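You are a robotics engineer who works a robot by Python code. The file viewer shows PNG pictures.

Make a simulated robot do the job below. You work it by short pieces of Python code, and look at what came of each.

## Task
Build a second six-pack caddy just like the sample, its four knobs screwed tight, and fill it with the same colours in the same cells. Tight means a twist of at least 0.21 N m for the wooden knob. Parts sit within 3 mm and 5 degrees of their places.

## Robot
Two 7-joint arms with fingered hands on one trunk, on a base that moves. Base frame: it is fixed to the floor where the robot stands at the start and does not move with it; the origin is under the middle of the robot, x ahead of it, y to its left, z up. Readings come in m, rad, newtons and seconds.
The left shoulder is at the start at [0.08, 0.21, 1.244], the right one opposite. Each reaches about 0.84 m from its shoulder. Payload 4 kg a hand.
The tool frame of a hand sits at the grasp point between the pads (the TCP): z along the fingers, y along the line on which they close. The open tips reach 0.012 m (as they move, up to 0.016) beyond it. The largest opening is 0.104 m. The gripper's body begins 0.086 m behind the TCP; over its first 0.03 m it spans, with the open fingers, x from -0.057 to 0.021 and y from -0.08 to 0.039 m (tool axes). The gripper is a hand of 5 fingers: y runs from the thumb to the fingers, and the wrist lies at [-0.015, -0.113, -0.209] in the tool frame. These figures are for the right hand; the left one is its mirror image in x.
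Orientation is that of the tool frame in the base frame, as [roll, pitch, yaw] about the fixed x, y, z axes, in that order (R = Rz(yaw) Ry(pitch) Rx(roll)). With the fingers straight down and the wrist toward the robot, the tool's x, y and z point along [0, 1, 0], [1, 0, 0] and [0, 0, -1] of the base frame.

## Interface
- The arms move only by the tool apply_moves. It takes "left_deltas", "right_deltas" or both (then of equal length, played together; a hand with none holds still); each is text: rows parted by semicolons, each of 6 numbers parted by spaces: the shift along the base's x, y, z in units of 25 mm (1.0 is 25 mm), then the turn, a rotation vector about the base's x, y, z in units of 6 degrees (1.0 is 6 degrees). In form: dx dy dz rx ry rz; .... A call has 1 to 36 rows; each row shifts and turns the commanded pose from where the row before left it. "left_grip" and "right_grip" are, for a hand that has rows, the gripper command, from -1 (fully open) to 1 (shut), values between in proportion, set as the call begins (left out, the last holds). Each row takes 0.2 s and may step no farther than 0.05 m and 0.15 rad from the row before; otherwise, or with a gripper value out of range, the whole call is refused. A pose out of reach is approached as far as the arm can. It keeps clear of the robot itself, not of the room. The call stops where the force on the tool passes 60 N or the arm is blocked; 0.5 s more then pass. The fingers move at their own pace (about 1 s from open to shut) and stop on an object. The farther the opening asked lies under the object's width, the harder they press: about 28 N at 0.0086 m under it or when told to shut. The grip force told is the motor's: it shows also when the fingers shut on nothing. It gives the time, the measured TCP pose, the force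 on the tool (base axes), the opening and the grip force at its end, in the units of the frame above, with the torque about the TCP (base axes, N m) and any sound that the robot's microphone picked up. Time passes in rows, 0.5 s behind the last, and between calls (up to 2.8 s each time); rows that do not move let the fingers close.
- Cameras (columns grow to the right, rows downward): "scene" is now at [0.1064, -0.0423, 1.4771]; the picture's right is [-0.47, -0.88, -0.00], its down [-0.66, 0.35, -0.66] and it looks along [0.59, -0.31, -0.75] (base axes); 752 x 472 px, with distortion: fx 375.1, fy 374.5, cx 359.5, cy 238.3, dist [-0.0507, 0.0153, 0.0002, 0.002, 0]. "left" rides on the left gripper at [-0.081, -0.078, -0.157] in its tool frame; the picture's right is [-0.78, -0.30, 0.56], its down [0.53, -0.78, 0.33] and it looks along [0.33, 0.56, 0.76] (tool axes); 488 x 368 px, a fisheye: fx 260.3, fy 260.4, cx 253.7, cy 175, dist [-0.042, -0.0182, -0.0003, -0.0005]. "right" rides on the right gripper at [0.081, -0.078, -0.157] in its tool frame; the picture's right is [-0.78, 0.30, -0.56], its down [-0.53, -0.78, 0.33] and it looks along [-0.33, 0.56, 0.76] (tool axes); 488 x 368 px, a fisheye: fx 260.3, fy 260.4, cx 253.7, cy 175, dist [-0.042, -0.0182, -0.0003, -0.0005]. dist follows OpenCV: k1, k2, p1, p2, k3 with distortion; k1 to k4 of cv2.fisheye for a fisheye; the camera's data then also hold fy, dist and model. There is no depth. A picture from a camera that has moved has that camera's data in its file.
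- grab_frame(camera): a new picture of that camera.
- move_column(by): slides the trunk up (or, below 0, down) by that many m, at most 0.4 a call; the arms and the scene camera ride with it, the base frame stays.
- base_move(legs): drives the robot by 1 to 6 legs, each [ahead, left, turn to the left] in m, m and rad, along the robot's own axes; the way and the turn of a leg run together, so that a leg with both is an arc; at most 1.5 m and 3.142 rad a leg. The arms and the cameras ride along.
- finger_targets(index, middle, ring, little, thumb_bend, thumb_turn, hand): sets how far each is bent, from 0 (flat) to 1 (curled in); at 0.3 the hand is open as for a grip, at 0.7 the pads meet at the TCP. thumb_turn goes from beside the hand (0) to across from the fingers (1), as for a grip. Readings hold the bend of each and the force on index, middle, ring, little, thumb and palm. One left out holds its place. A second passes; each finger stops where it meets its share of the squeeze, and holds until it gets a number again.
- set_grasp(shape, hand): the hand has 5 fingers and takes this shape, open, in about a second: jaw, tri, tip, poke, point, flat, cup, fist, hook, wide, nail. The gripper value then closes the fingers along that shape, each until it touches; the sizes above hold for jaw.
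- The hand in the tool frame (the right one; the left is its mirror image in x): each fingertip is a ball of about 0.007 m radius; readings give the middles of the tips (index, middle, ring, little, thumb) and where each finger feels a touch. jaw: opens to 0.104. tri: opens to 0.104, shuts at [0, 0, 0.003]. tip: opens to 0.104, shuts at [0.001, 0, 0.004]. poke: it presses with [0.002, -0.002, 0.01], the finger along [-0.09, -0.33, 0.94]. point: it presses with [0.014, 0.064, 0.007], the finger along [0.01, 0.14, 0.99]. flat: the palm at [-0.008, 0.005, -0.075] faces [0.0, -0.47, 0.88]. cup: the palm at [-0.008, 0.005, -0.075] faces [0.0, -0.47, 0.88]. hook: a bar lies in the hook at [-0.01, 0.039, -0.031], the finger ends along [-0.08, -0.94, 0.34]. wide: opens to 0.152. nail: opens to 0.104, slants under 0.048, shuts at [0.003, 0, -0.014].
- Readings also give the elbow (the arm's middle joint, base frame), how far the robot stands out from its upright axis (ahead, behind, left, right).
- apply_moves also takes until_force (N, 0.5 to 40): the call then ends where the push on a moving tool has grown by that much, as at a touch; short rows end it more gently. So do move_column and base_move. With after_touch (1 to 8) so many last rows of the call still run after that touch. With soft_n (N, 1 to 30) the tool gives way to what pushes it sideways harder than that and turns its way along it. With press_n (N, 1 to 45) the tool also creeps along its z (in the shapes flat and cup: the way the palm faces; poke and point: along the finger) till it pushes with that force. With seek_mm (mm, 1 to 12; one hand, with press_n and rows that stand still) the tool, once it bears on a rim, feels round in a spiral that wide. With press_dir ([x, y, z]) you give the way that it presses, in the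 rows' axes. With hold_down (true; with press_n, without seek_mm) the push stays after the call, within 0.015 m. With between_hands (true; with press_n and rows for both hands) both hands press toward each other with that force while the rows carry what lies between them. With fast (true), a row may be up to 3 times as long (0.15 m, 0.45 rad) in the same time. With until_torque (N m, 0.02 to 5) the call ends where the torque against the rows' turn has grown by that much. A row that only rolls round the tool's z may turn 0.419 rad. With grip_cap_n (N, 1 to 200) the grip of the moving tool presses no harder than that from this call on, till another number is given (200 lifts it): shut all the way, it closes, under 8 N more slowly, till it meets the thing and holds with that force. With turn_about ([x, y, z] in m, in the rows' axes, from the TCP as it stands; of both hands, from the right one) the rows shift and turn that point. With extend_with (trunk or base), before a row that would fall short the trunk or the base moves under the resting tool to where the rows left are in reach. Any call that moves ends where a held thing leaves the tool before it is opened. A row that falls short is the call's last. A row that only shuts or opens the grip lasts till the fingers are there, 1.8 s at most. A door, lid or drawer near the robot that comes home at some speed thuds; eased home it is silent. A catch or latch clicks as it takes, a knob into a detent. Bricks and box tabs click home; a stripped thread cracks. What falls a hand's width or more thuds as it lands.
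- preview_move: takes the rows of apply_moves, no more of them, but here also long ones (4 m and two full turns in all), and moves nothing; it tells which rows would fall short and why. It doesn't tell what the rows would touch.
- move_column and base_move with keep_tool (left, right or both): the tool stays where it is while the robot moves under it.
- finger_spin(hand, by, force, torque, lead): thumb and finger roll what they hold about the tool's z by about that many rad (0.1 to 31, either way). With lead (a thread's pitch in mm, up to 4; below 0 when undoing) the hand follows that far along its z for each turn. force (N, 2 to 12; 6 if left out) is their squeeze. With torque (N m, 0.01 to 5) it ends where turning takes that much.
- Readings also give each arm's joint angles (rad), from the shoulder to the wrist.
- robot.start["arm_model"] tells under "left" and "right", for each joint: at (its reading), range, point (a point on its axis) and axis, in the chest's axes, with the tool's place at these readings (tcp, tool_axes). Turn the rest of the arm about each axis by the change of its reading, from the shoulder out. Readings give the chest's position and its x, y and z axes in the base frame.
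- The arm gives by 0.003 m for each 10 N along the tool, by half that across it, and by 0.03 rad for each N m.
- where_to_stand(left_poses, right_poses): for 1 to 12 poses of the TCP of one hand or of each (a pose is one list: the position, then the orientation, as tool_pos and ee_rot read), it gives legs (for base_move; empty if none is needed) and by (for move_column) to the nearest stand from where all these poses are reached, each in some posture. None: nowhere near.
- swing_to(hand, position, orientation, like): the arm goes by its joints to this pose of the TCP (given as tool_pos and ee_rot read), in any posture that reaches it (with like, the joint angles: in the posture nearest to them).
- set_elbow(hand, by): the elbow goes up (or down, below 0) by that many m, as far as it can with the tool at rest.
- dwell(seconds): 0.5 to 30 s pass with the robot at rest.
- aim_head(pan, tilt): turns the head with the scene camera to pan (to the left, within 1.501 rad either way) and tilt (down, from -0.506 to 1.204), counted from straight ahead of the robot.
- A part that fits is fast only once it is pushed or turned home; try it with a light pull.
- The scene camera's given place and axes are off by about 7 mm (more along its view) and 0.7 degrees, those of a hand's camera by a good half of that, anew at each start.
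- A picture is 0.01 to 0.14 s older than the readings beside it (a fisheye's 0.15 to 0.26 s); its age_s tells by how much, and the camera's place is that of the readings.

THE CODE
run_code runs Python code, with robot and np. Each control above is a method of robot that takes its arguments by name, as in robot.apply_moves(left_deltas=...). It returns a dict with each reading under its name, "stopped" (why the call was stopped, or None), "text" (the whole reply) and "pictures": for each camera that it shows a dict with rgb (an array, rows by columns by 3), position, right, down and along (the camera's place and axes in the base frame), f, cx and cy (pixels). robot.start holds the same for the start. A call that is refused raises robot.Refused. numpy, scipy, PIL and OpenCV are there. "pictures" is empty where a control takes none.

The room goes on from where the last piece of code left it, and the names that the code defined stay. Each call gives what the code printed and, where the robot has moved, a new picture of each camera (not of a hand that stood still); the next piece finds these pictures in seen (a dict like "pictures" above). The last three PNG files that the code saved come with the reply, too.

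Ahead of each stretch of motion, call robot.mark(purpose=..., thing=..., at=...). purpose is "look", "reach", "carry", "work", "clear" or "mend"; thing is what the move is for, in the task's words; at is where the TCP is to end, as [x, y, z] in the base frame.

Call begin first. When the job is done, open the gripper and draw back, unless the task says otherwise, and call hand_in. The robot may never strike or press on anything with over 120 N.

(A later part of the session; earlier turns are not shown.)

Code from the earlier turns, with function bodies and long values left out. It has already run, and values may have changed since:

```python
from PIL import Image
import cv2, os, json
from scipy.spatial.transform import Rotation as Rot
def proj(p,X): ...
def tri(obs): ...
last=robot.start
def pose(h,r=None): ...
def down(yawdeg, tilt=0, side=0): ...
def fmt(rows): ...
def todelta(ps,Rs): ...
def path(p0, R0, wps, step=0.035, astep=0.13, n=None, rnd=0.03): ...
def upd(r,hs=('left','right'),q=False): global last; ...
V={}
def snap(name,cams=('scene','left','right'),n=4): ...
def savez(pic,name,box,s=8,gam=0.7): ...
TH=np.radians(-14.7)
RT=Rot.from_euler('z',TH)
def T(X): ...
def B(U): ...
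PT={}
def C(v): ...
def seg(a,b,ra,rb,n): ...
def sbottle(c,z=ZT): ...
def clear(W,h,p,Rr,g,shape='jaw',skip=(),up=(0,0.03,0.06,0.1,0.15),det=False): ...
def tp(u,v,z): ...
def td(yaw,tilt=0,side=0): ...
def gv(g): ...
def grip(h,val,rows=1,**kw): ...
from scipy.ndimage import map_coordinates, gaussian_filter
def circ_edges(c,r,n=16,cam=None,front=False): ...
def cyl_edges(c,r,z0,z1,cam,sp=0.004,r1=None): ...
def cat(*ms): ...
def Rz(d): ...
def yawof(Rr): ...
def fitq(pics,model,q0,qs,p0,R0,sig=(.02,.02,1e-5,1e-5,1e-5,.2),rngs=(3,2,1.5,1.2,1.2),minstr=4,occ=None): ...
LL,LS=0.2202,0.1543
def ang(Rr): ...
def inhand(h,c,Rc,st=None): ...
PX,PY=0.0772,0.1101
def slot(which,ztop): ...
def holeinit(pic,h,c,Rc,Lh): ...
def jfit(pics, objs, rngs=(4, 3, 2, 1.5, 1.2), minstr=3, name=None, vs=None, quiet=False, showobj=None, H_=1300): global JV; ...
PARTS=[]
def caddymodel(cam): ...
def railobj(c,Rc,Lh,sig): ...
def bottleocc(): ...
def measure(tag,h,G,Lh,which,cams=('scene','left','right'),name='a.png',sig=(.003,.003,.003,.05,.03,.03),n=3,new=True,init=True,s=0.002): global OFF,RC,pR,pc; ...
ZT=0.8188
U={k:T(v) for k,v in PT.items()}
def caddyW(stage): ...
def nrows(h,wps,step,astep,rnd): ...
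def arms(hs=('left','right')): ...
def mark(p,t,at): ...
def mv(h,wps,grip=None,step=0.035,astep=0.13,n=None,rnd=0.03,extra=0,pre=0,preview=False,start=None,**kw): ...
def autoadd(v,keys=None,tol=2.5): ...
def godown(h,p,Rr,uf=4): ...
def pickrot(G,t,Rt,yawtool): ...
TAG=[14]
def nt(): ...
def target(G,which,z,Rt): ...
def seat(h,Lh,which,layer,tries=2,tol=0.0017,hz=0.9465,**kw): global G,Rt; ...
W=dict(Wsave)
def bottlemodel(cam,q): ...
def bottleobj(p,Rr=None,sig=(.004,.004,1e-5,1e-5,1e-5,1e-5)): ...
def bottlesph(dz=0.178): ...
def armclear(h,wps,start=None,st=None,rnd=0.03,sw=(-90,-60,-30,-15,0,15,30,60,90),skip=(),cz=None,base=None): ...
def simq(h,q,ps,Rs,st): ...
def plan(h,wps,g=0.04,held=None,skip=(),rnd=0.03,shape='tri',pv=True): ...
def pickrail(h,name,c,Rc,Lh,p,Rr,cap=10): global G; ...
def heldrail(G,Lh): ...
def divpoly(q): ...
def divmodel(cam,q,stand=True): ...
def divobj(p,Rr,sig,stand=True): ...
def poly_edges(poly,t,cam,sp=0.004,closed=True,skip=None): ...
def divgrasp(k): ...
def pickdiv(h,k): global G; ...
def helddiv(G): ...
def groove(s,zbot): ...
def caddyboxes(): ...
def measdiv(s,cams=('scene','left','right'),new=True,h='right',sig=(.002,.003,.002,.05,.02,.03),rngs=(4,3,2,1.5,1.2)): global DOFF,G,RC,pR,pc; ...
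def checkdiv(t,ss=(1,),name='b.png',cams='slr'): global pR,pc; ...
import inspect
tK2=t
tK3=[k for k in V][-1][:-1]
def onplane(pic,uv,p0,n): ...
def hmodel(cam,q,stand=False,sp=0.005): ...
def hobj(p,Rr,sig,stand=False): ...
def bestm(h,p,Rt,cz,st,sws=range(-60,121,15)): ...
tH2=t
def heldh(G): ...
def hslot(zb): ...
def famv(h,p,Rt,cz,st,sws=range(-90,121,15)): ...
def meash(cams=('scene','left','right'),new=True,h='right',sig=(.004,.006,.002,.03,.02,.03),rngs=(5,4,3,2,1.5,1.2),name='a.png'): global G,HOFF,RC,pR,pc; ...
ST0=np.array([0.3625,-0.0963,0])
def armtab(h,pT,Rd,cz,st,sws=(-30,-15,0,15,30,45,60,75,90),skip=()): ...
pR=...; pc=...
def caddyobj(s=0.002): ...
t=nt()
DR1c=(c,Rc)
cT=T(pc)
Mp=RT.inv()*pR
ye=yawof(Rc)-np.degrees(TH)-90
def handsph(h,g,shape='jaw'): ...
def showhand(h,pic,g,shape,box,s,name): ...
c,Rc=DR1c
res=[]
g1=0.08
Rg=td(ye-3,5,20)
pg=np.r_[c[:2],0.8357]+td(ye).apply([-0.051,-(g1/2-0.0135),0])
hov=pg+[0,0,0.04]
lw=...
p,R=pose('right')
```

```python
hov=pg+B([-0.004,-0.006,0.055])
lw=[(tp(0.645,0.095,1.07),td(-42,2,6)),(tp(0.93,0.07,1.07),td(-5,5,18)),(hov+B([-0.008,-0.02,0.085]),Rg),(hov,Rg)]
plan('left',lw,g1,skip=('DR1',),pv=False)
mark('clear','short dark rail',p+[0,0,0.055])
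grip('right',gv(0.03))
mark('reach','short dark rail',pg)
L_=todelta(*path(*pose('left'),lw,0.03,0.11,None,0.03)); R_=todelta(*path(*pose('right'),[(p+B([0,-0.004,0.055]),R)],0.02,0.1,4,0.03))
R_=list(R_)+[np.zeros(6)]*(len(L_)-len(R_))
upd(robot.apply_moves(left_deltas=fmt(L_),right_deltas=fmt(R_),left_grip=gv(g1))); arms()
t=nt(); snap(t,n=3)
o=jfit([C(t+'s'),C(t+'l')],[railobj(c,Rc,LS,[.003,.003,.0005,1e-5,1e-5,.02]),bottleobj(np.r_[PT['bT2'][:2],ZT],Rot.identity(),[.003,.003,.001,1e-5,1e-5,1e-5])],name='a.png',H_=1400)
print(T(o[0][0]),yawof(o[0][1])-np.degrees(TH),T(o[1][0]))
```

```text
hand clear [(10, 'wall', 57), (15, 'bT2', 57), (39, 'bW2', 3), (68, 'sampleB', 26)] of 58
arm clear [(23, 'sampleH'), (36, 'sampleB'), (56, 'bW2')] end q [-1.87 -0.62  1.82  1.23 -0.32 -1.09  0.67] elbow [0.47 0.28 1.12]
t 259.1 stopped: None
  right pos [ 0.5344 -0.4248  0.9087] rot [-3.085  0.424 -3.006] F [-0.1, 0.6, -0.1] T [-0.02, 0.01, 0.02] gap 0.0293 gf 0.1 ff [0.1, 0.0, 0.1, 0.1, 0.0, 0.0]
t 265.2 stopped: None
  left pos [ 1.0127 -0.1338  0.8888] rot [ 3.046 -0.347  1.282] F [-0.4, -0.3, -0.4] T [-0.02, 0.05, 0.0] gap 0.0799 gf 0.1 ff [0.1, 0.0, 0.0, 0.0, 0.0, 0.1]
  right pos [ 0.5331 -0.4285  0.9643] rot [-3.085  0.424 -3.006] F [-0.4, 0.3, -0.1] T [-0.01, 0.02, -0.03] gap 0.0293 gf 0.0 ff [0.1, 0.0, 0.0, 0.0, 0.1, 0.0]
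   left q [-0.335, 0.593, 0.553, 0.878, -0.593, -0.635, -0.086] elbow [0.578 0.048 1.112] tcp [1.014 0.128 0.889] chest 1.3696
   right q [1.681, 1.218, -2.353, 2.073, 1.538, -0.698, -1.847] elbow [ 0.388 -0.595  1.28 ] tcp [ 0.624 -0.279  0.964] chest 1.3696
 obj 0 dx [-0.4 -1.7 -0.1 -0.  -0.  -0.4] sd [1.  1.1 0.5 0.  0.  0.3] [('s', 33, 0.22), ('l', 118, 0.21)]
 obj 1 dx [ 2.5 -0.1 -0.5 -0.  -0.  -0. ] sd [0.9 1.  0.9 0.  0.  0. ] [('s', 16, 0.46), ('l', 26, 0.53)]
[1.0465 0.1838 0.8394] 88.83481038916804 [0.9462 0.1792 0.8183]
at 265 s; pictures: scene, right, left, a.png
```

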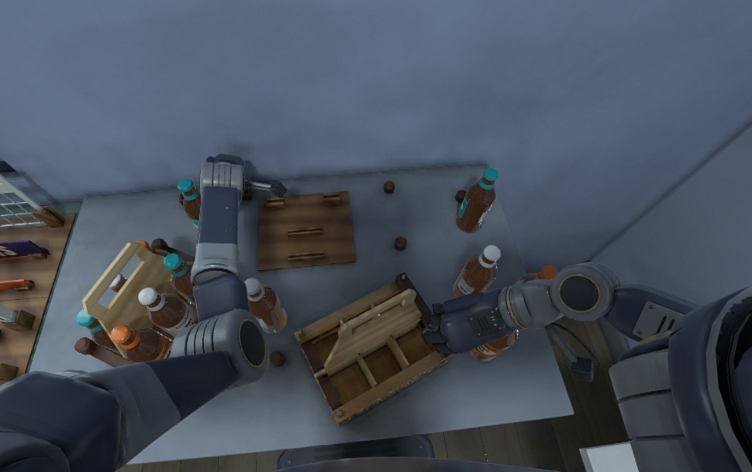

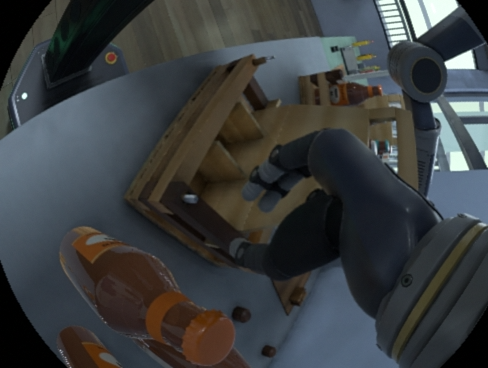

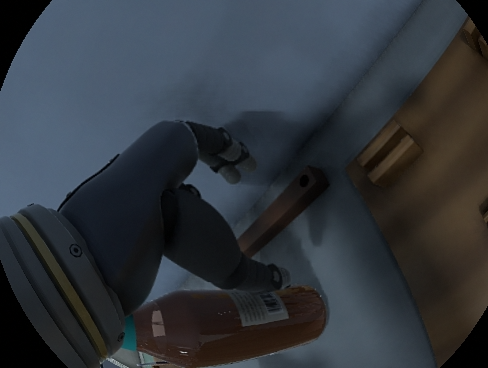

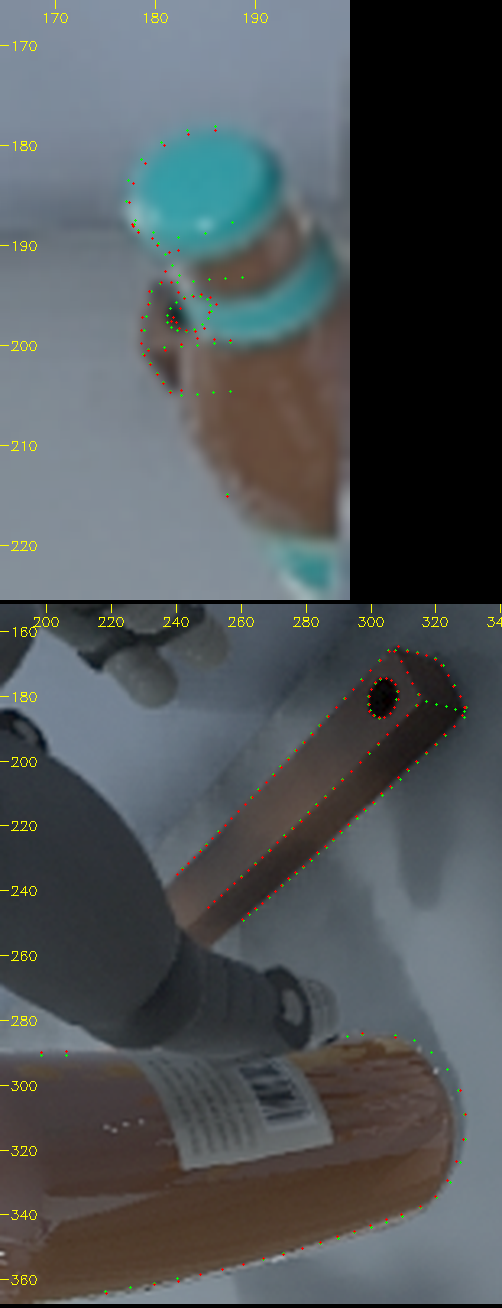

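```python
c,Rc=o[0]; c=(c+DR1c[0])/2; U['bT2']=T(o[1][0]); PT['bT2']=np.r_[o[1][0][:2],1.008]; W['bT2']=sbottle(U['bT2'])
pg=np.r_[c[:2],0.8357]+td(ye).apply([-0.052,-(g1/2-0.0138),0])
ft=np.array(last['left_fingertips']); print(T(pg),[Rc.inv().apply(pg+Rg.apply(x)-c).round(4).tolist() for x in ft[[0,1,4]]])
print(clear(W,'left',T(pg),RT.inv()*Rg,g1,'tri',skip=('DR1',),det=True))
r=mv('left',[(pg+[0,0,0.025],Rg),(pg,Rg)],step=0.008,astep=0.08,until_force=3,rnd=0.01); print(last['left_touch'])
```

```text
[1.0188 0.1323 0.8357] [[-0.0616, -0.0211, -0.0064], [-0.0444, -0.0214, -0.0005], [-0.0488, 0.0734, -0.0105]]
[(5, 'wall'), (7, 'bT2'), (46, 'cstand'), (77, 'sampleB')]
t 267.7 stopped: None
  left pos [ 1.0175 -0.1315  0.8359] rot [ 3.05  -0.348  1.28 ] F [0.1, 0.6, 0.5] T [0.01, -0.01, 0.01] gap 0.08 gf 0.1 ff [0.0, 0.0, 0.0, 0.0, 0.3, 0.0]
[None, None, None, None, [-0.0038, -0.0552, 0.0111]]
at 268 s; pictures: scene, left
```

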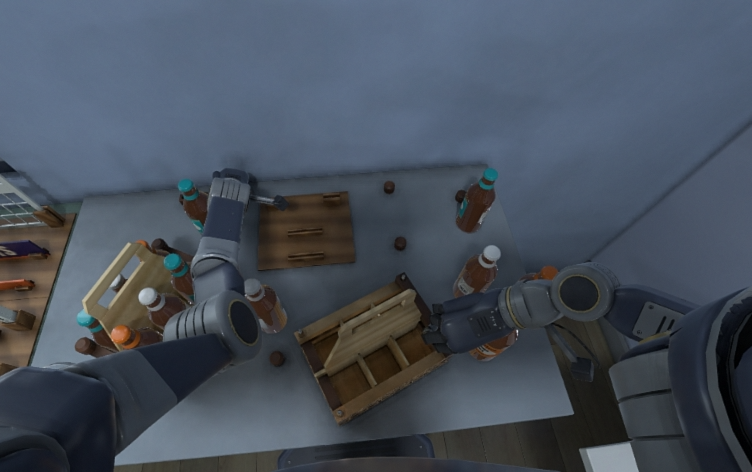

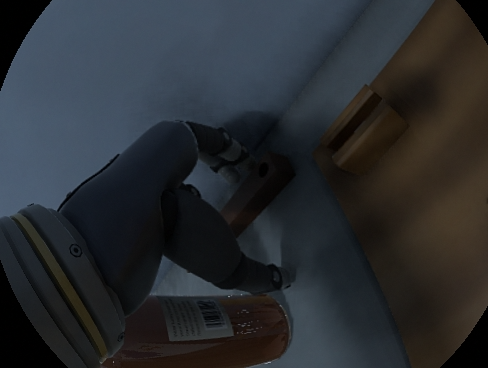

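```python
pl,Rl=pose('left')
def rowsT(ds): return fmt([np.r_[B(np.array(d,float))/0.025,0,0,0] for d in ds])
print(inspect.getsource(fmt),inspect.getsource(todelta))
mv('left',[(pl+B([0.006,0,-0.0008]),Rl)],n=3,grip=gv(0.045),grip_cap_n=13); print(last['left_touch'])
if max(last['left_finger forces'])<3:
    pl,Rl=pose('left')
    mv('left',[(pl+B([0.003,0,-0.0008]),Rl)],n=3,extra=3,grip=1.0,grip_cap_n=13); print(last['left_touch'])
```

```text
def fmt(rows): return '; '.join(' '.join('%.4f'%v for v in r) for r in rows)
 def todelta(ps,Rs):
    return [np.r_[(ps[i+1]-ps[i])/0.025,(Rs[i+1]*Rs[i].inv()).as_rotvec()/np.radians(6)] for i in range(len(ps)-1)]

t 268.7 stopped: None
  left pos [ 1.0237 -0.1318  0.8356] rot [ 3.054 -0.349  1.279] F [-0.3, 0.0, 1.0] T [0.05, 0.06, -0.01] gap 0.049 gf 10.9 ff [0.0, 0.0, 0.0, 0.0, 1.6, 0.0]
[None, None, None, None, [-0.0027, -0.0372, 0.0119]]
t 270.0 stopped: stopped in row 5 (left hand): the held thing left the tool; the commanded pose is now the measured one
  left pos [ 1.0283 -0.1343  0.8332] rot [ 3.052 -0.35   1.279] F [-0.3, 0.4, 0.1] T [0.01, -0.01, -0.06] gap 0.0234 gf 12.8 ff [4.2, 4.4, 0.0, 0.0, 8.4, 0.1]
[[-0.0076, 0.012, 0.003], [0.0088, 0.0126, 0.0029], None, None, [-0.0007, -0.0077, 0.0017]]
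at 270 s; pictures: scene, left
```

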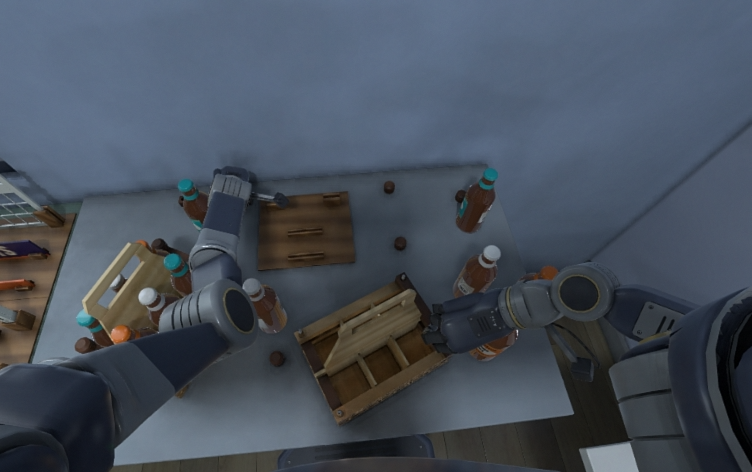

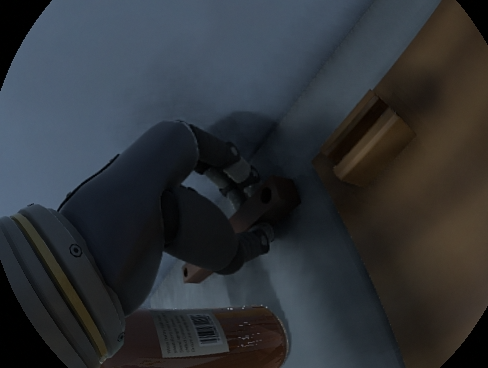

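```python
h='left'; t=nt(); snap(t,('scene','left'),4)
p,R=pose(h); tc=[p+R.apply(x) for x in last['left_touch'] if x]; mid=((tc[0]+tc[1])/2+tc[2])/2
best=None
for dy in(-12,-8,-4,0):
    R0=Rz(dy)*DR1c[1]; c0=np.r_[mid[:2],0.8395]+R0.apply([0.053,0,0]); c0,R0=holeinit(C(t+'l'),h,c0,R0,LS) if False else (c0,R0)
    o=jfit([C(t+'s'),C(t+'l')],[railobj(c0,R0,LS,[.005,.004,.001,.03,.01,.06])]+bottleocc(),rngs=(6,4,3,2,1.5,1.2),minstr=2,name='a%d.png'%(-dy) if dy==-4 else None)
    print(dy,T(o[0][0]),ang(RT.inv()*o[0][1]))
    if dy==-4: best=o[0]
```

```text
obj 0 dx [-0.3  3.5  0.1 -0.2 -0.1  5.2] sd [1.4 1.2 0.9 1.3 0.4 0.4] [('s', 2, 0.05), ('l', 61, 0.27)]
-12 [1.0395 0.1838 0.8391] [-0.19  0.41 82.45]
 obj 0 dx [-0.1  0.2  0.  -0.3 -0.1  1.4] sd [1.4 1.2 0.9 1.4 0.4 0.4] [('s', 2, 0.36), ('l', 62, 0.32)]
-8 [1.0391 0.1839 0.839 ] [-0.26  0.44 82.61]
 obj 0 dx [-0.4  0.3  0.5 -0.4 -0.7  0. ] sd [1.2 1.1 0.8 1.  0.3 0.3] [('s', 6, 0.11), ('l', 85, 0.13)]
-4 [1.0353 0.1841 0.8395] [-0.37 -0.14 85.25]
 obj 0 dx [-0.8 -0.   0.6 -0.2 -0.5 -1.4] sd [1.2 1.2 0.8 1.3 0.3 0.4] [('s', 11, 0.63), ('l', 74, 0.31)]
0 [1.032  0.1839 0.8396] [-0.24  0.08 87.87]
at 270 s; pictures: a4.png
```

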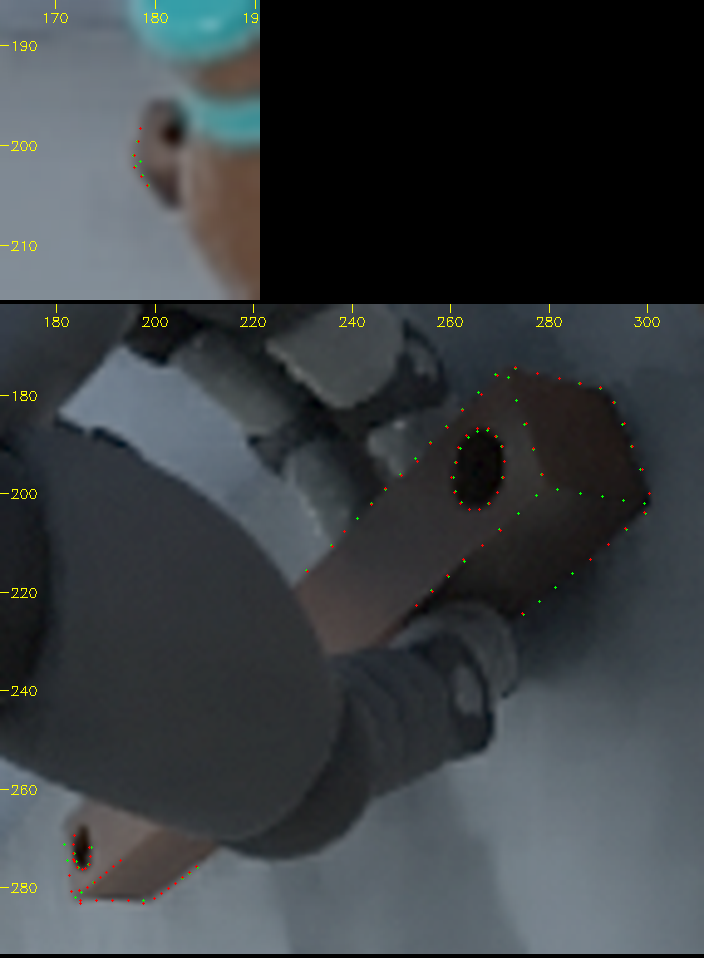

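```python
c,Rc=best; G=inhand(h,c,Rc); print(G[0],ang(G[1])); W.pop('DR1',None)
tq,Rt=slot('left',0.953)
f=pickrot(G,tq,Rt,-67); Rt=f[1]*G[1]
wps=[(p+B([-0.002,0,0.05]),R),(p+B([-0.015,-0.03,0.215]),R),(tp(0.80,0.02,1.062),Rz(-28)*R),(f[0]+B([0.0,0.025,0.105]),f[1]),(f[0]+B([0,0.003,0.03]),f[1]),f]
plan(h,wps,0.02,held=heldrail(G,LS),rnd=0.03)
fq=target(G,'left',0.9095,Rt); print(clear(W,h,T(fq[0]),RT.inv()*fq[1],0.03,'tri',det=True,up=(0,0.02,0.04)))
print(armtab(h,T(fq[0]),RT.inv()*fq[1],1.37,ST0-[0.004,0,0]))
```

```text
[0.0521 0.0036 0.0127] [-175.91  -20.07    1.04]
hand clear [(7, 'wall', 0), (8, 'chandle', 60), (13, 'bT2', 0), (20, 'tA', 80)] of 81
held clear [(2, 'chandle', 80), (5, 'tA', 80), (6, 'tB', 80), (21, 'cstand', 0)]
arm clear [(39, 'bW2'), (52, 'sampleB'), (54, 'bT2')] end q [-0.98 -0.77 -0.25  2.16 -0.64 -0.72  0.17] elbow [0.32 0.3  1.17]
28 left hand would fall short: row 21, 22, 23 (row 21: the arm would meet the robot's body; short by 0.013 m and 0.035 rad; another posture of the arm reaches the last pose; with extend_with the robot looks for a place from which the rows are in reach)
[(6, 'cp7'), (11, 'chandle'), (16, 'tA'), (23, 'cp2')]
-30:166chandle/0.42 -15:166chandle/0.47 0:166chandle/0.23 15:119sampleH/-0.12 30:67sampleH/-0.33 45:50sampleH/-0.25 60:79sampleH/-0.20 75:122sampleH/-0.18 90:117chandle/-0.19
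at 270 s; pictures: scene
```

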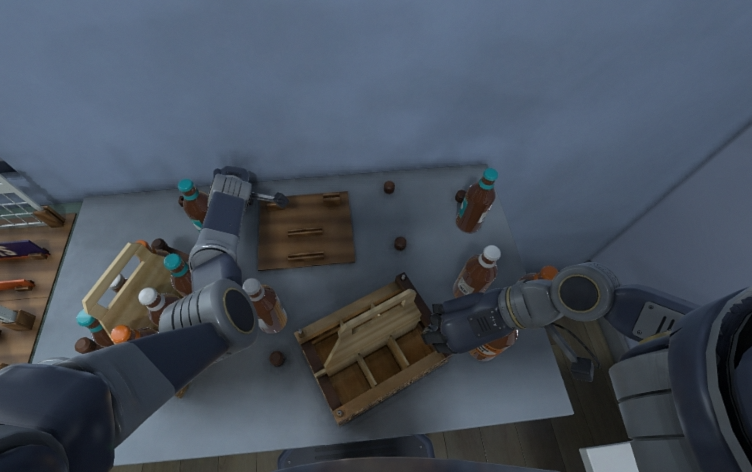

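```python
def pp(x,y,z): 
    X=pc+pR.apply([x,y,0]); X[2]=z; return X
def pitch(a): return Rot.from_rotvec(pR.apply([0,-np.radians(a),0]))
print(pR.inv().apply(f[0]-pc))
for a,z,z2 in((0,1.05,1.04),(12,1.05,1.02),(20,1.045,1.005)):
    wps=[(p+B([-0.002,0,0.05]),R),(p+B([-0.015,-0.03,0.215]),R),(pp(0.16,0.135,z+0.008),Rz(20)*f[1]),(pp(0.03,0.15,z-0.005 if a==0 else z2+0.015),pitch(a)*Rz(4)*f[1]),(pp(-0.045,0.14,z2-0.02),pitch(a)*f[1]),(f[0]+[0,0,0.02],f[1]),f]
    print(a); plan(h,wps,0.02,held=heldrail(G,LS),rnd=0.025,skip=('wall','cstand','tA','tB'))
```

```text
[-0.0534  0.1123  0.1163]
0
hand clear [(13, 'bT2', 0), (16, 'chandle', 78), (39, 'bW2', 49), (45, 'cp7', 78)] of 79
held clear [(2, 'chandle', 78), (13, 'bW2', 62), (24, 'bT2', 31), (38, 'cp6', 78)]
arm clear [(39, 'bW2'), (52, 'sampleB'), (54, 'bT2')] end q [-0.53 -0.87 -0.37  2.16 -0.42 -0.54 -0.33] elbow [0.23 0.24 1.19]
27 left hand would fall short: row 21 (row 21: the arm would meet the robot's body; short by 0.024 m and 0.035 rad; another posture of the arm reaches the last pose; with extend_with the robot looks for a place from which the rows are in reach)
12
hand clear [(13, 'bT2', 0), (16, 'chandle', 78), (38, 'bW2', 50), (45, 'cp7', 78)] of 79
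held clear [(2, 'chandle', 78), (24, 'bT2', 31), (26, 'bW2', 63), (38, 'cp6', 78)]
arm clear [(39, 'bW2'), (52, 'sampleB'), (54, 'bT2')] end q [-0.59 -0.86 -0.36  2.16 -0.46 -0.56 -0.25] elbow [0.24 0.25 1.19]
27 every row is in reach
20
hand clear [(13, 'bT2', 0), (16, 'chandle', 82), (31, 'bW2', 50), (45, 'cp7', 82)] of 83
held clear [(2, 'chandle', 82), (20, 'bW2', 53), (23, 'bT2', 32), (38, 'cp6', 82)]
arm clear [(39, 'bW2'), (52, 'sampleB'), (54, 'bT2')] end q [-0.64 -0.84 -0.35  2.16 -0.5  -0.58 -0.18] elbow [0.25 0.26 1.18]
28 every row is in reach
at 270 s; pictures: scene
```

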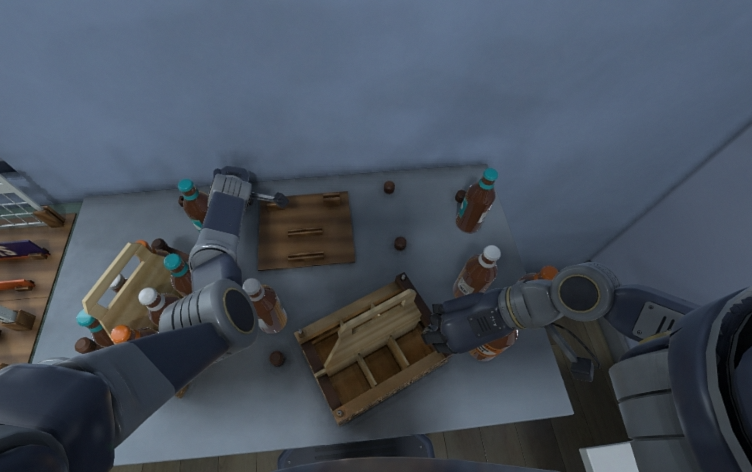

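```python
a,z,z2=14,1.05,1.017
f2=(f[0]+[0,0,0.003],f[1])
wps=[(p+B([-0.002,0,0.05]),R),(p+B([-0.015,-0.03,0.215]),R),(pp(0.16,0.135,z+0.008),Rz(20)*f[1]),(pp(0.03,0.152,z2+0.015),pitch(a)*Rz(4)*f[1]),(pp(-0.045,0.14,z2-0.02),pitch(a)*f[1]),(f[0]+[0,0,0.022],f[1]),f2]
plan(h,wps,0.02,held=heldrail(G,LS),rnd=0.025,skip=('wall','cstand'),pv=False)
if mv(h,wps,n=35,rnd=0.025,preview=True):
    mark('carry','short dark rail',fq[0])
    mv(h,wps,n=35,rnd=0.025); arms()
    G,Rt=measure(nt(),h,G,LS,'left',init=False)
```

```text
hand clear [(13, 'bT2', 0), (17, 'chandle', 79), (23, 'tA', 79), (37, 'bW2', 50)] of 80
held clear [(3, 'chandle', 79), (8, 'tA', 79), (9, 'tB', 79), (24, 'bT2', 31)]
arm clear [(39, 'bW2'), (52, 'sampleB'), (54, 'bT2')] end q [-0.58 -0.86 -0.37  2.17 -0.46 -0.57 -0.26] elbow [0.24 0.25 1.19]
35 every row is in reach
t 277.5 stopped: None
  left pos [ 0.4979 -0.2085  0.95  ] rot [ 3.056 -0.346  0.182] F [-0.2, 0.2, 0.1] T [0.0, 0.03, 0.01] gap 0.0185 gf 13.4 ff [4.6, 5.1, 0.1, 0.0, 9.7, 0.1]
   left q [-0.574, -0.874, -0.367, 2.176, -0.443, -0.559, -0.281] elbow [0.239 0.246 1.193] tcp [ 0.535 -0.075  0.95 ] chest 1.3687
   right q [1.677, 1.216, -2.349, 2.072, 1.539, -0.7, -1.845] elbow [ 0.39  -0.593  1.281] tcp [ 0.624 -0.28   0.964] chest 1.3687
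 obj 0 dx [ 1.7  2.3 -2.  -0.5  3.7  1.1] sd [0.6 0.6 0.4 1.3 0.2 0.2] [('s', 67, 0.24), ('l', 71, 0.37), ('r', 74, 0.36)]
 obj 1 dx [-0.   0.   0.   0.   0.   0.2] sd [0.6 0.6 0.  0.  0.  0.1] [('s', 571, 0.31), ('l', 716, 0.42), ('r', 656, 0.33)]
rail [ 0.5525 -0.201   0.954 ] [-0.63  3.84  8.8 ] plate [ 0.5683 -0.3122  0.8306] 8.07
 hole bottom vs post (along,across,z) [-1.7  2.9] 0.9289
 hole bottom vs post (along,across,z) [-1.3  0.9] 0.9392
at 277 s; pictures: scene, left, a.png
```

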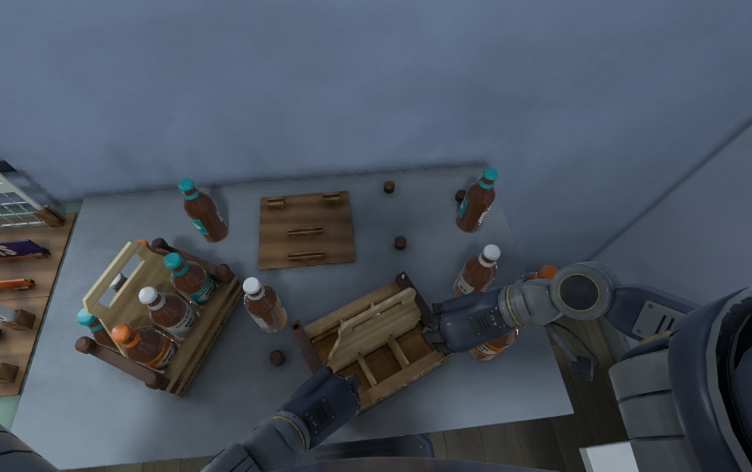

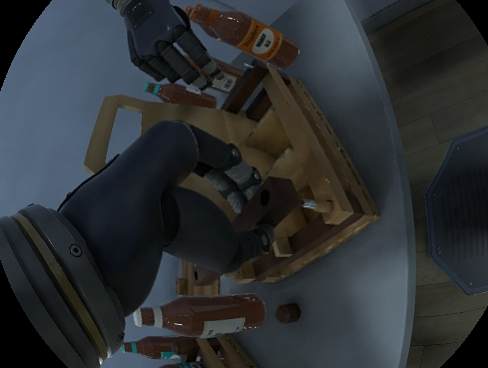

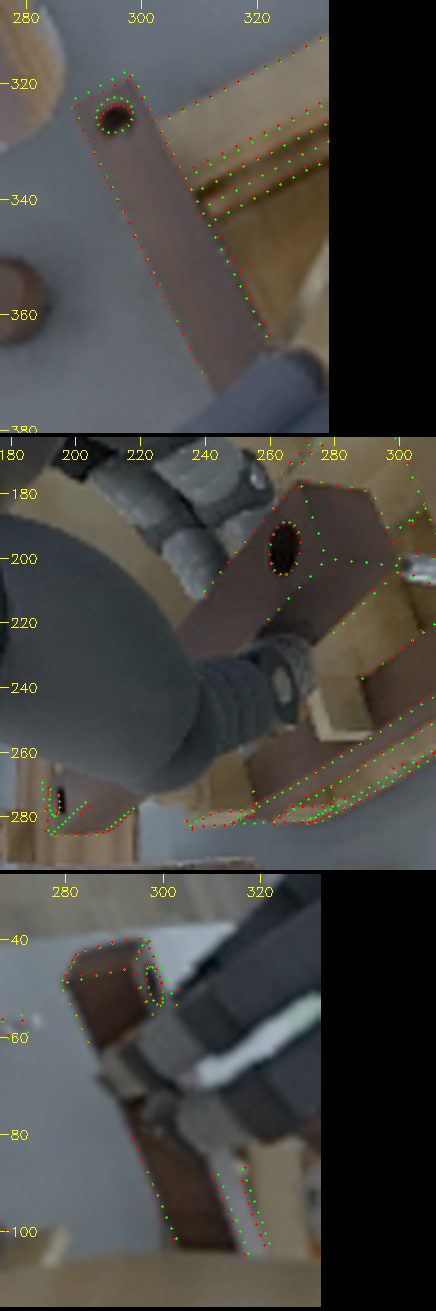

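```python
fq=target(G,'left',0.9095,Rt); print(clear(W,h,T(fq[0]),RT.inv()*fq[1],0.03,'tri',det=True,up=(0,0.02,0.04)))
mv(h,[target(G,'left',0.948,Rt)],n=2)
G,Rt=measure(nt(),h,G,LS,'left',init=False)
```

```text
[(3, 'cp7'), (16, 'chandle'), (16, 'tA'), (22, 'cp2')]
t 278.3 stopped: None
  left pos [ 0.4992 -0.2076  0.9416] rot [ 3.069 -0.409  0.17 ] F [0.3, -0.2, 0.2] T [-0.02, 0.03, 0.03] gap 0.0185 gf 12.9 ff [4.6, 5.1, 0.0, 0.0, 9.7, 0.0]
 obj 0 dx [-0.5 -1.2 -4.1 -0.7  0.9 -0.3] sd [0.6 0.6 0.3 1.1 0.2 0.2] [('s', 67, 0.13), ('l', 78, 0.22), ('r', 73, 0.28)]
 obj 1 dx [ 0.3  0.   0.   0.   0.  -0. ] sd [0.6 0.6 0.  0.  0.  0.1] [('s', 569, 0.32), ('l', 688, 0.43), ('r', 676, 0.35)]
rail [ 0.5532 -0.2019  0.9449] [-0.51  1.19  8.09] plate [ 0.5686 -0.3121  0.8306] 8.04
 hole bottom vs post (along,across,z) [-0.3  1. ] 0.9233
 hole bottom vs post (along,across,z) [-0.3  0.9] 0.9265
at 278 s; pictures: scene, left, a.png
```

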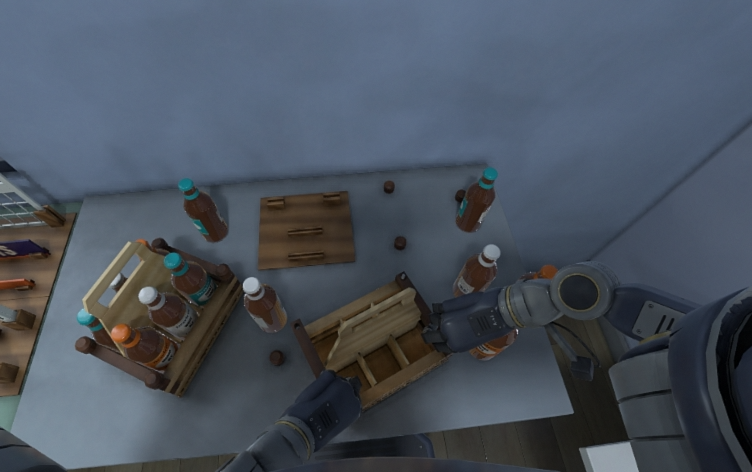

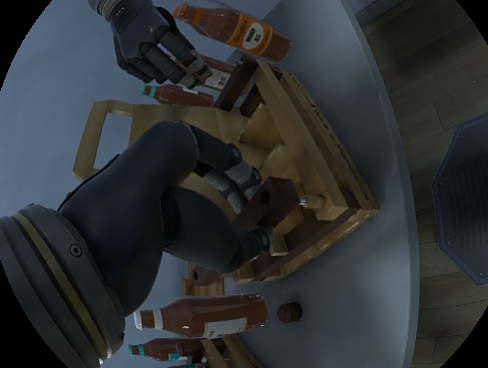

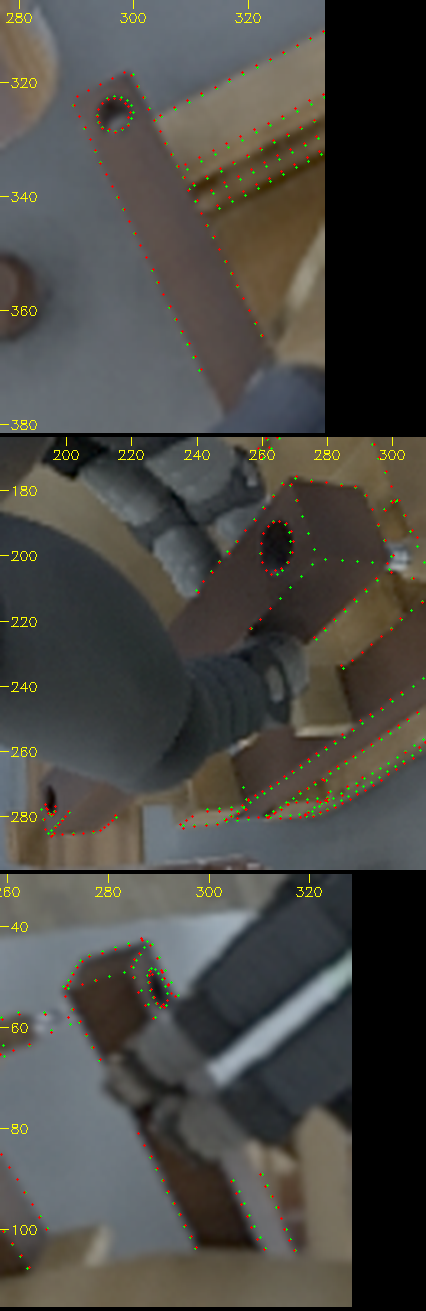

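```python
r=seat(h,LS,'left',4); print(last['left_touch'])
G,Rt=measure(nt(),h,G,LS,'left',init=False)
```

```text
t 281.1 stopped: stopped in row 11 (left hand): the force on the tool changed by as much as was asked; the commanded pose now lies on the row's line, as far along as the tool got
  left pos [ 0.4999 -0.2105  0.9063] rot [ 3.072 -0.421  0.167] F [0.1, 1.3, 0.8] T [-0.02, 0.04, -0.01] gap 0.0185 gf 13.1 ff [4.4, 5.5, 0.0, 0.0, 10.8, 0.0]
rail top [ 0.5538 -0.2049  0.9103] want 0.9095
[[-0.0085, 0.0111, 0.0022], [0.0083, 0.0117, 0.0021], None, None, [-0.0011, -0.0089, 0.002]]
 obj 0 dx [ 0.4  1.1  0.8  0.8 -0.6 -0.2] sd [0.7 0.6 0.4 1.3 0.3 0.2] [('s', 63, 0.23), ('l', 60, 0.39), ('r', 47, 0.33)]
 obj 1 dx [ 0.2 -0.   0.   0.   0.  -0.1] sd [0.6 0.6 0.  0.  0.  0.1] [('s', 570, 0.3), ('l', 619, 0.43), ('r', 654, 0.34)]
rail [ 0.5541 -0.2038  0.9111] [ 0.49 -0.1   7.75] plate [ 0.5688 -0.3121  0.8306] 7.92
 hole bottom vs post (along,across,z) [ 0.4 -0.9] 0.8912
 hole bottom vs post (along,across,z) [ 0.4 -0.4] 0.891
at 281 s; pictures: scene, left, a.png
```

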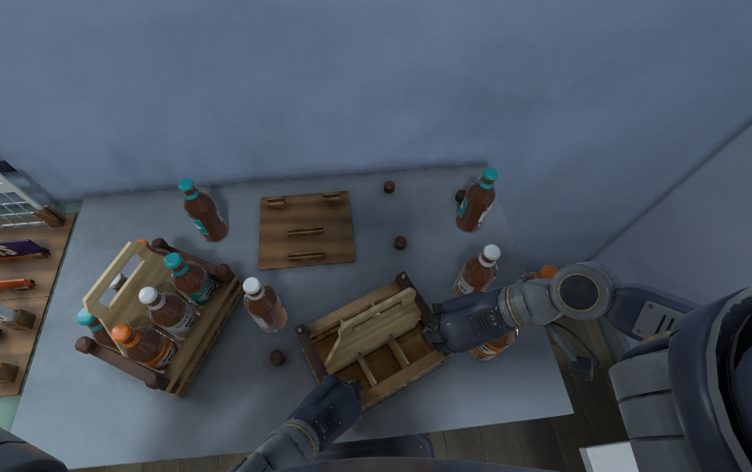

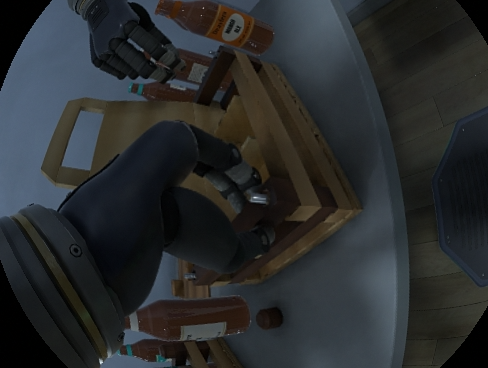

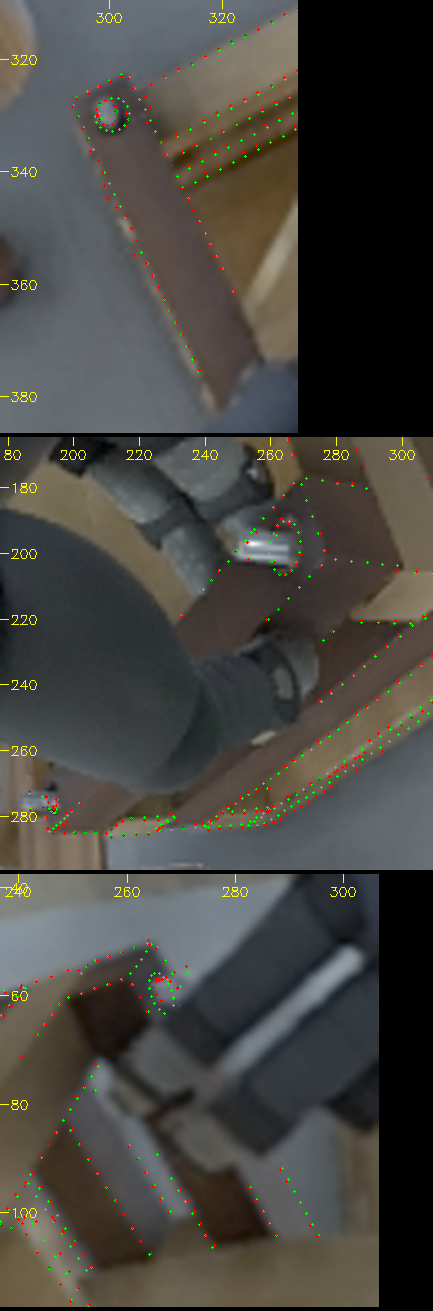

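```python
PARTS.append(([0,PY,0.07],[PX+0.0107,0.01,0.01])); caddyboxes()
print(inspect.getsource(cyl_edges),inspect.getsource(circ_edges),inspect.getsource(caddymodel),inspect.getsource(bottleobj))
tl=str(TAG[0])
savez(C(tl+'l'),'a.png',(235,175,305,340),8,0.5)
savez(C(tK3+'r'),'b.png',(130,80,240,270),6,0.45)
```

```text
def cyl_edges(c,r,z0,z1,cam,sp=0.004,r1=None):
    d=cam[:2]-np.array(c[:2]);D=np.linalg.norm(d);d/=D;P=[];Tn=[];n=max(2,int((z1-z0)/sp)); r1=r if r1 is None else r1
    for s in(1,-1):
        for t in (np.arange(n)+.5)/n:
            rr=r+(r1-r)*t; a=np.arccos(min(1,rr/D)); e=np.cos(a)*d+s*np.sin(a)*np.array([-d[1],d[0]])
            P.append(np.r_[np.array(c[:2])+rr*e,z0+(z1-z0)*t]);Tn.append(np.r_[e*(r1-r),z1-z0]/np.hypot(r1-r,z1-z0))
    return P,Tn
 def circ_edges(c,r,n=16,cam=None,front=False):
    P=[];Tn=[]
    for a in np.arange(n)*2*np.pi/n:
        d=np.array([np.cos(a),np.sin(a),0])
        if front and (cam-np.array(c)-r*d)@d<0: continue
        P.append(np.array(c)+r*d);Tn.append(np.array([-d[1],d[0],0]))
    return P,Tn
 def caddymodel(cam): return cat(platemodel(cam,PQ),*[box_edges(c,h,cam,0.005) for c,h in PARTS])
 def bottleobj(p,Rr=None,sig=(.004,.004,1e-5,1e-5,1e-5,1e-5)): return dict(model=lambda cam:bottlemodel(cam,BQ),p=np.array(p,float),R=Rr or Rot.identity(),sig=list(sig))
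at 281 s; pictures: a.png, b.png
```

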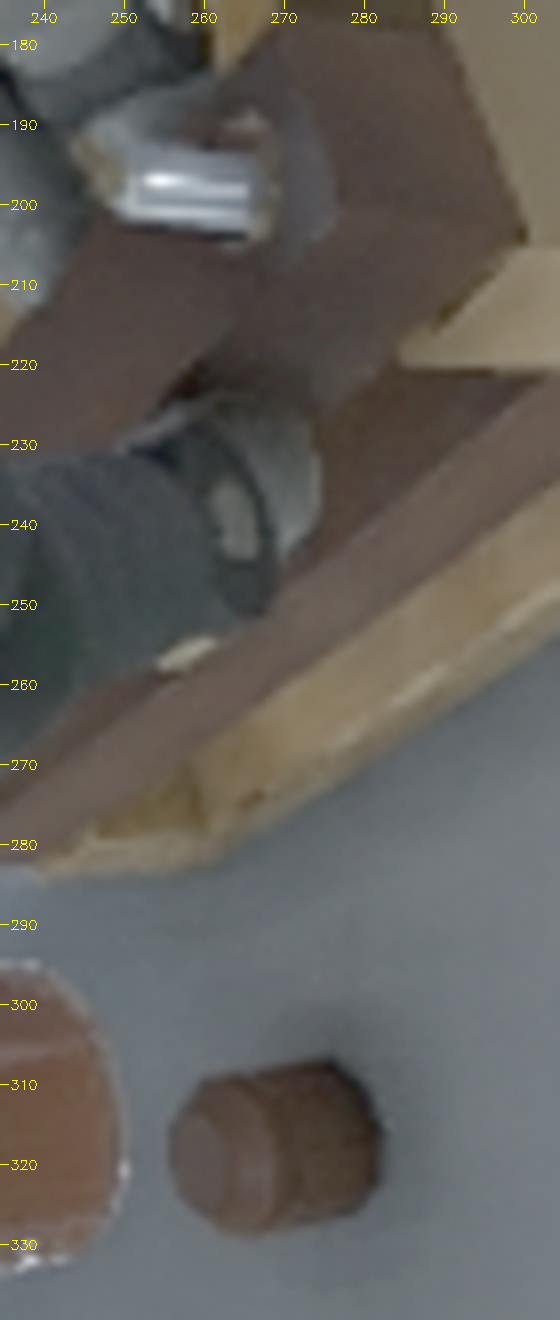

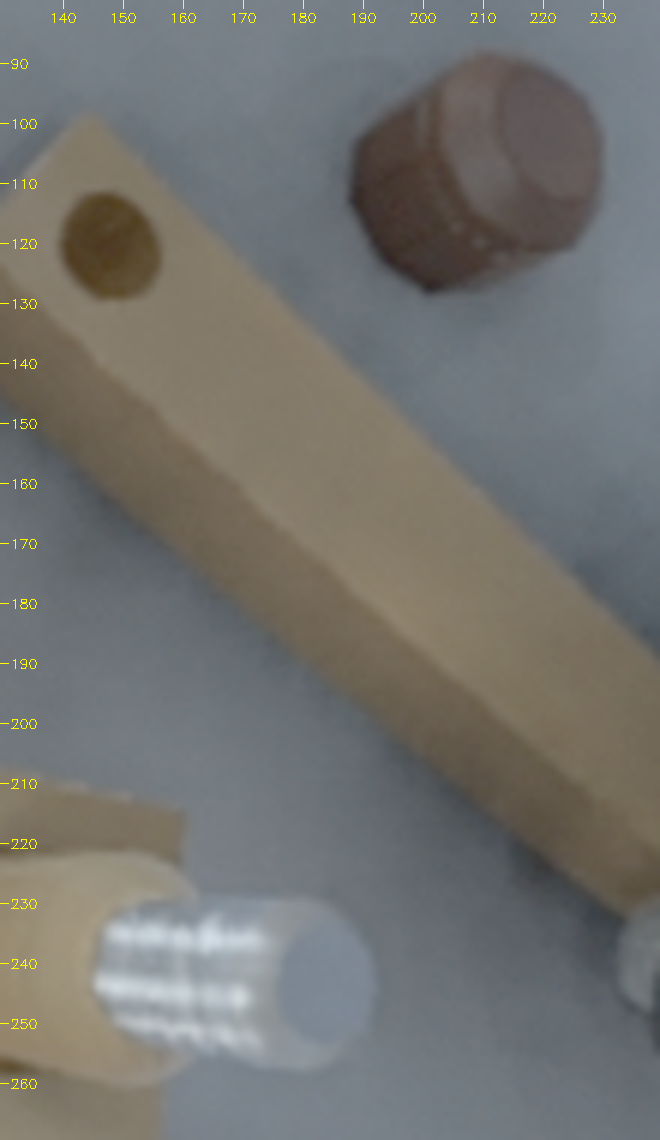

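```python
def kmodel(cam,q):
    r,h1,r2,h2=q
    ms=[cyl_edges([0,0],r,0.001,h1-0.001,cam,0.002),circ_edges([0,0,0],r,28,cam,True)]
    P,Tn=circ_edges([0,0,h2],r2,20); ms.append((P,Tn))
    P,Tn=circ_edges([0,0,h1],r,28); sl=(r-r2)/(h2-h1); keep=[]
    for i,x in enumerate(P):
        d=np.r_[x[:2]/r,0]; nrm=d+np.array([0,0,sl])
        if (cam-x)@nrm>0: keep.append(i)
    ms.append(([P[i] for i in keep],[Tn[i] for i in keep]))
    return cat(*ms)
k2p=np.r_[PT['k2'][:2],ZT+0.001]
a_,b_,KQ=fitq([C(tK3+'r'),C(tK2+'r'),C(tl+'s'),C('63l'),C('63r')],kmodel,[0.012,0.017,0.008,0.021],[.002,.003,.002,.003],k2p,Rot.identity(),sig=(.003,.003,.001,1e-5,1e-5,1e-5),rngs=(4,3,2,1.5,1.2),minstr=2)
print(T(a_))
def kobj(p,sig=(.003,.003,.0007,1e-5,1e-5,1e-5),R_=None): return dict(model=lambda cam:kmodel(cam,KQ),p=np.array(p,float),R=R_ or Rot.identity(),sig=list(sig),occ=[([0,0,0.01],[.009,.009,.01])])
KP={}
for k,tags in(('k1',[tl+'s',tl+'l','63l']),('k2',[tl+'s',tK3+'r',tK2+'r']),('k3',[tl+'s',tK3+'r',tK2+'r',tH2+'r']),('k4',[tl+'s',tH2+'r','47r','63r'])):
    o=jfit([C(x) for x in tags],[kobj(np.r_[B(U[k])[:2],ZT+0.001],(.004,.004,.0007,1e-5,1e-5,1e-5))]+bottleocc(),minstr=2,name=k+'.png',H_=700); KP[k]=o[0][0]; print(k,T(KP[k]))
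Image.fromarray(np.hstack([np.pad(a,((0,800-a.shape[0]),(0,4),(0,0))) for a in [np.array(Image.open(k+'.png'))[:800] for k in KP]])).save('a.png')
# stud ridges
pic=C(tK3+'r'); X0=pc+pR.apply([PX,-PY,0]); 
tip=tri([(pic,np.array([183.5,243.5])),(C(tK2+'r'),np.array([119.0,241.5]))]); print('tip',tip,pR.inv().apply(tip[0]-pc))
zs=np.arange(0.905,0.926,0.0001); d=pic['position']-X0; d[2]=0; d/=np.linalg.norm(d)
g=pic['rgb'].astype(float).mean(2); prof=0
for an in np.radians(np.arange(-50,51,5)):
    e=Rot.from_euler('z',an).apply(d); uv=proj(pic,np.c_[np.tile(tip[0][:2]+0.0032*e[:2],(len(zs),1)),zs]); prof=prof+map_coordinates(g,[uv[:,1],uv[:,0]],order=3)
m=(zs>0.911)&(zs<0.921); x=prof[m]-gaussian_filter(prof,10)[m]
print([(round(p_*1e3,2),round(abs((x*np.exp(2j*np.pi*zs[m]/p_)).sum())/100)) for p_ in np.arange(0.0008,0.0026,0.0001)])
```

```text
dx [-2.5  0.5  0.4] [-0.  0.  0.] q [13.2 18.2 12.9 21.3] +- [0.1 0.8 0.3 0.7] med 0.36 272
[ 0.8619 -0.2515  0.8202]
 obj 0 dx [-0.7 -1.4  0.1  0.  -0.  -0. ] sd [1.  0.8 0.7 0.  0.  0. ] [('s', 65, 0.14), ('l', 60, 0.26), ('l', 63, 0.31)]
k1 [0.6326 0.0309 0.8199]
 obj 0 dx [-2.6 -0.5  0.  -0.  -0.  -0. ] sd [0.9 0.8 0.7 0.  0.  0. ] [('s', 62, 0.18), ('r', 56, 0.45), ('r', 51, 0.35)]
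k2 [ 0.8626 -0.2517  0.8198]
 obj 0 dx [-0.2  6.6 -0.2 -0.   0.  -0. ] sd [1.1 0.9 0.6 0.  0.  0. ] [('s', 64, 0.24), ('r', 54, 0.19), ('r', 55, 0.17), ('r', 63, 0.24)]
k3 [ 1.0273 -0.2506  0.8196]
 obj 0 dx [-4.4  2.7 -0.  -0.  -0.   0. ] sd [1.3 1.2 0.7 0.  0.  0. ] [('s', 28, 0.16), ('r', 41, 0.36), ('r', 26, 0.21)]
k4 [ 0.9809 -0.4251  0.8198]
tip (array([ 0.6598, -0.408 ,  0.9288]), [[-0.0, -0.1], [0.0, 0.0]]) [ 0.0768 -0.1075  0.0982]
[(0.8, 0), (0.9, 1), (1.0, 1), (1.1, 1), (1.2, 1), (1.3, 1), (1.4, 2), (1.5, 3), (1.6, 5), (1.7, 6), (1.8, 4), (1.9, 4), (2.0, 5), (2.1, 7), (2.2, 9), (2.3, 11), (2.4, 13), (2.5, 14)]
at 281 s; pictures: k3.png, k4.png, a.png
```

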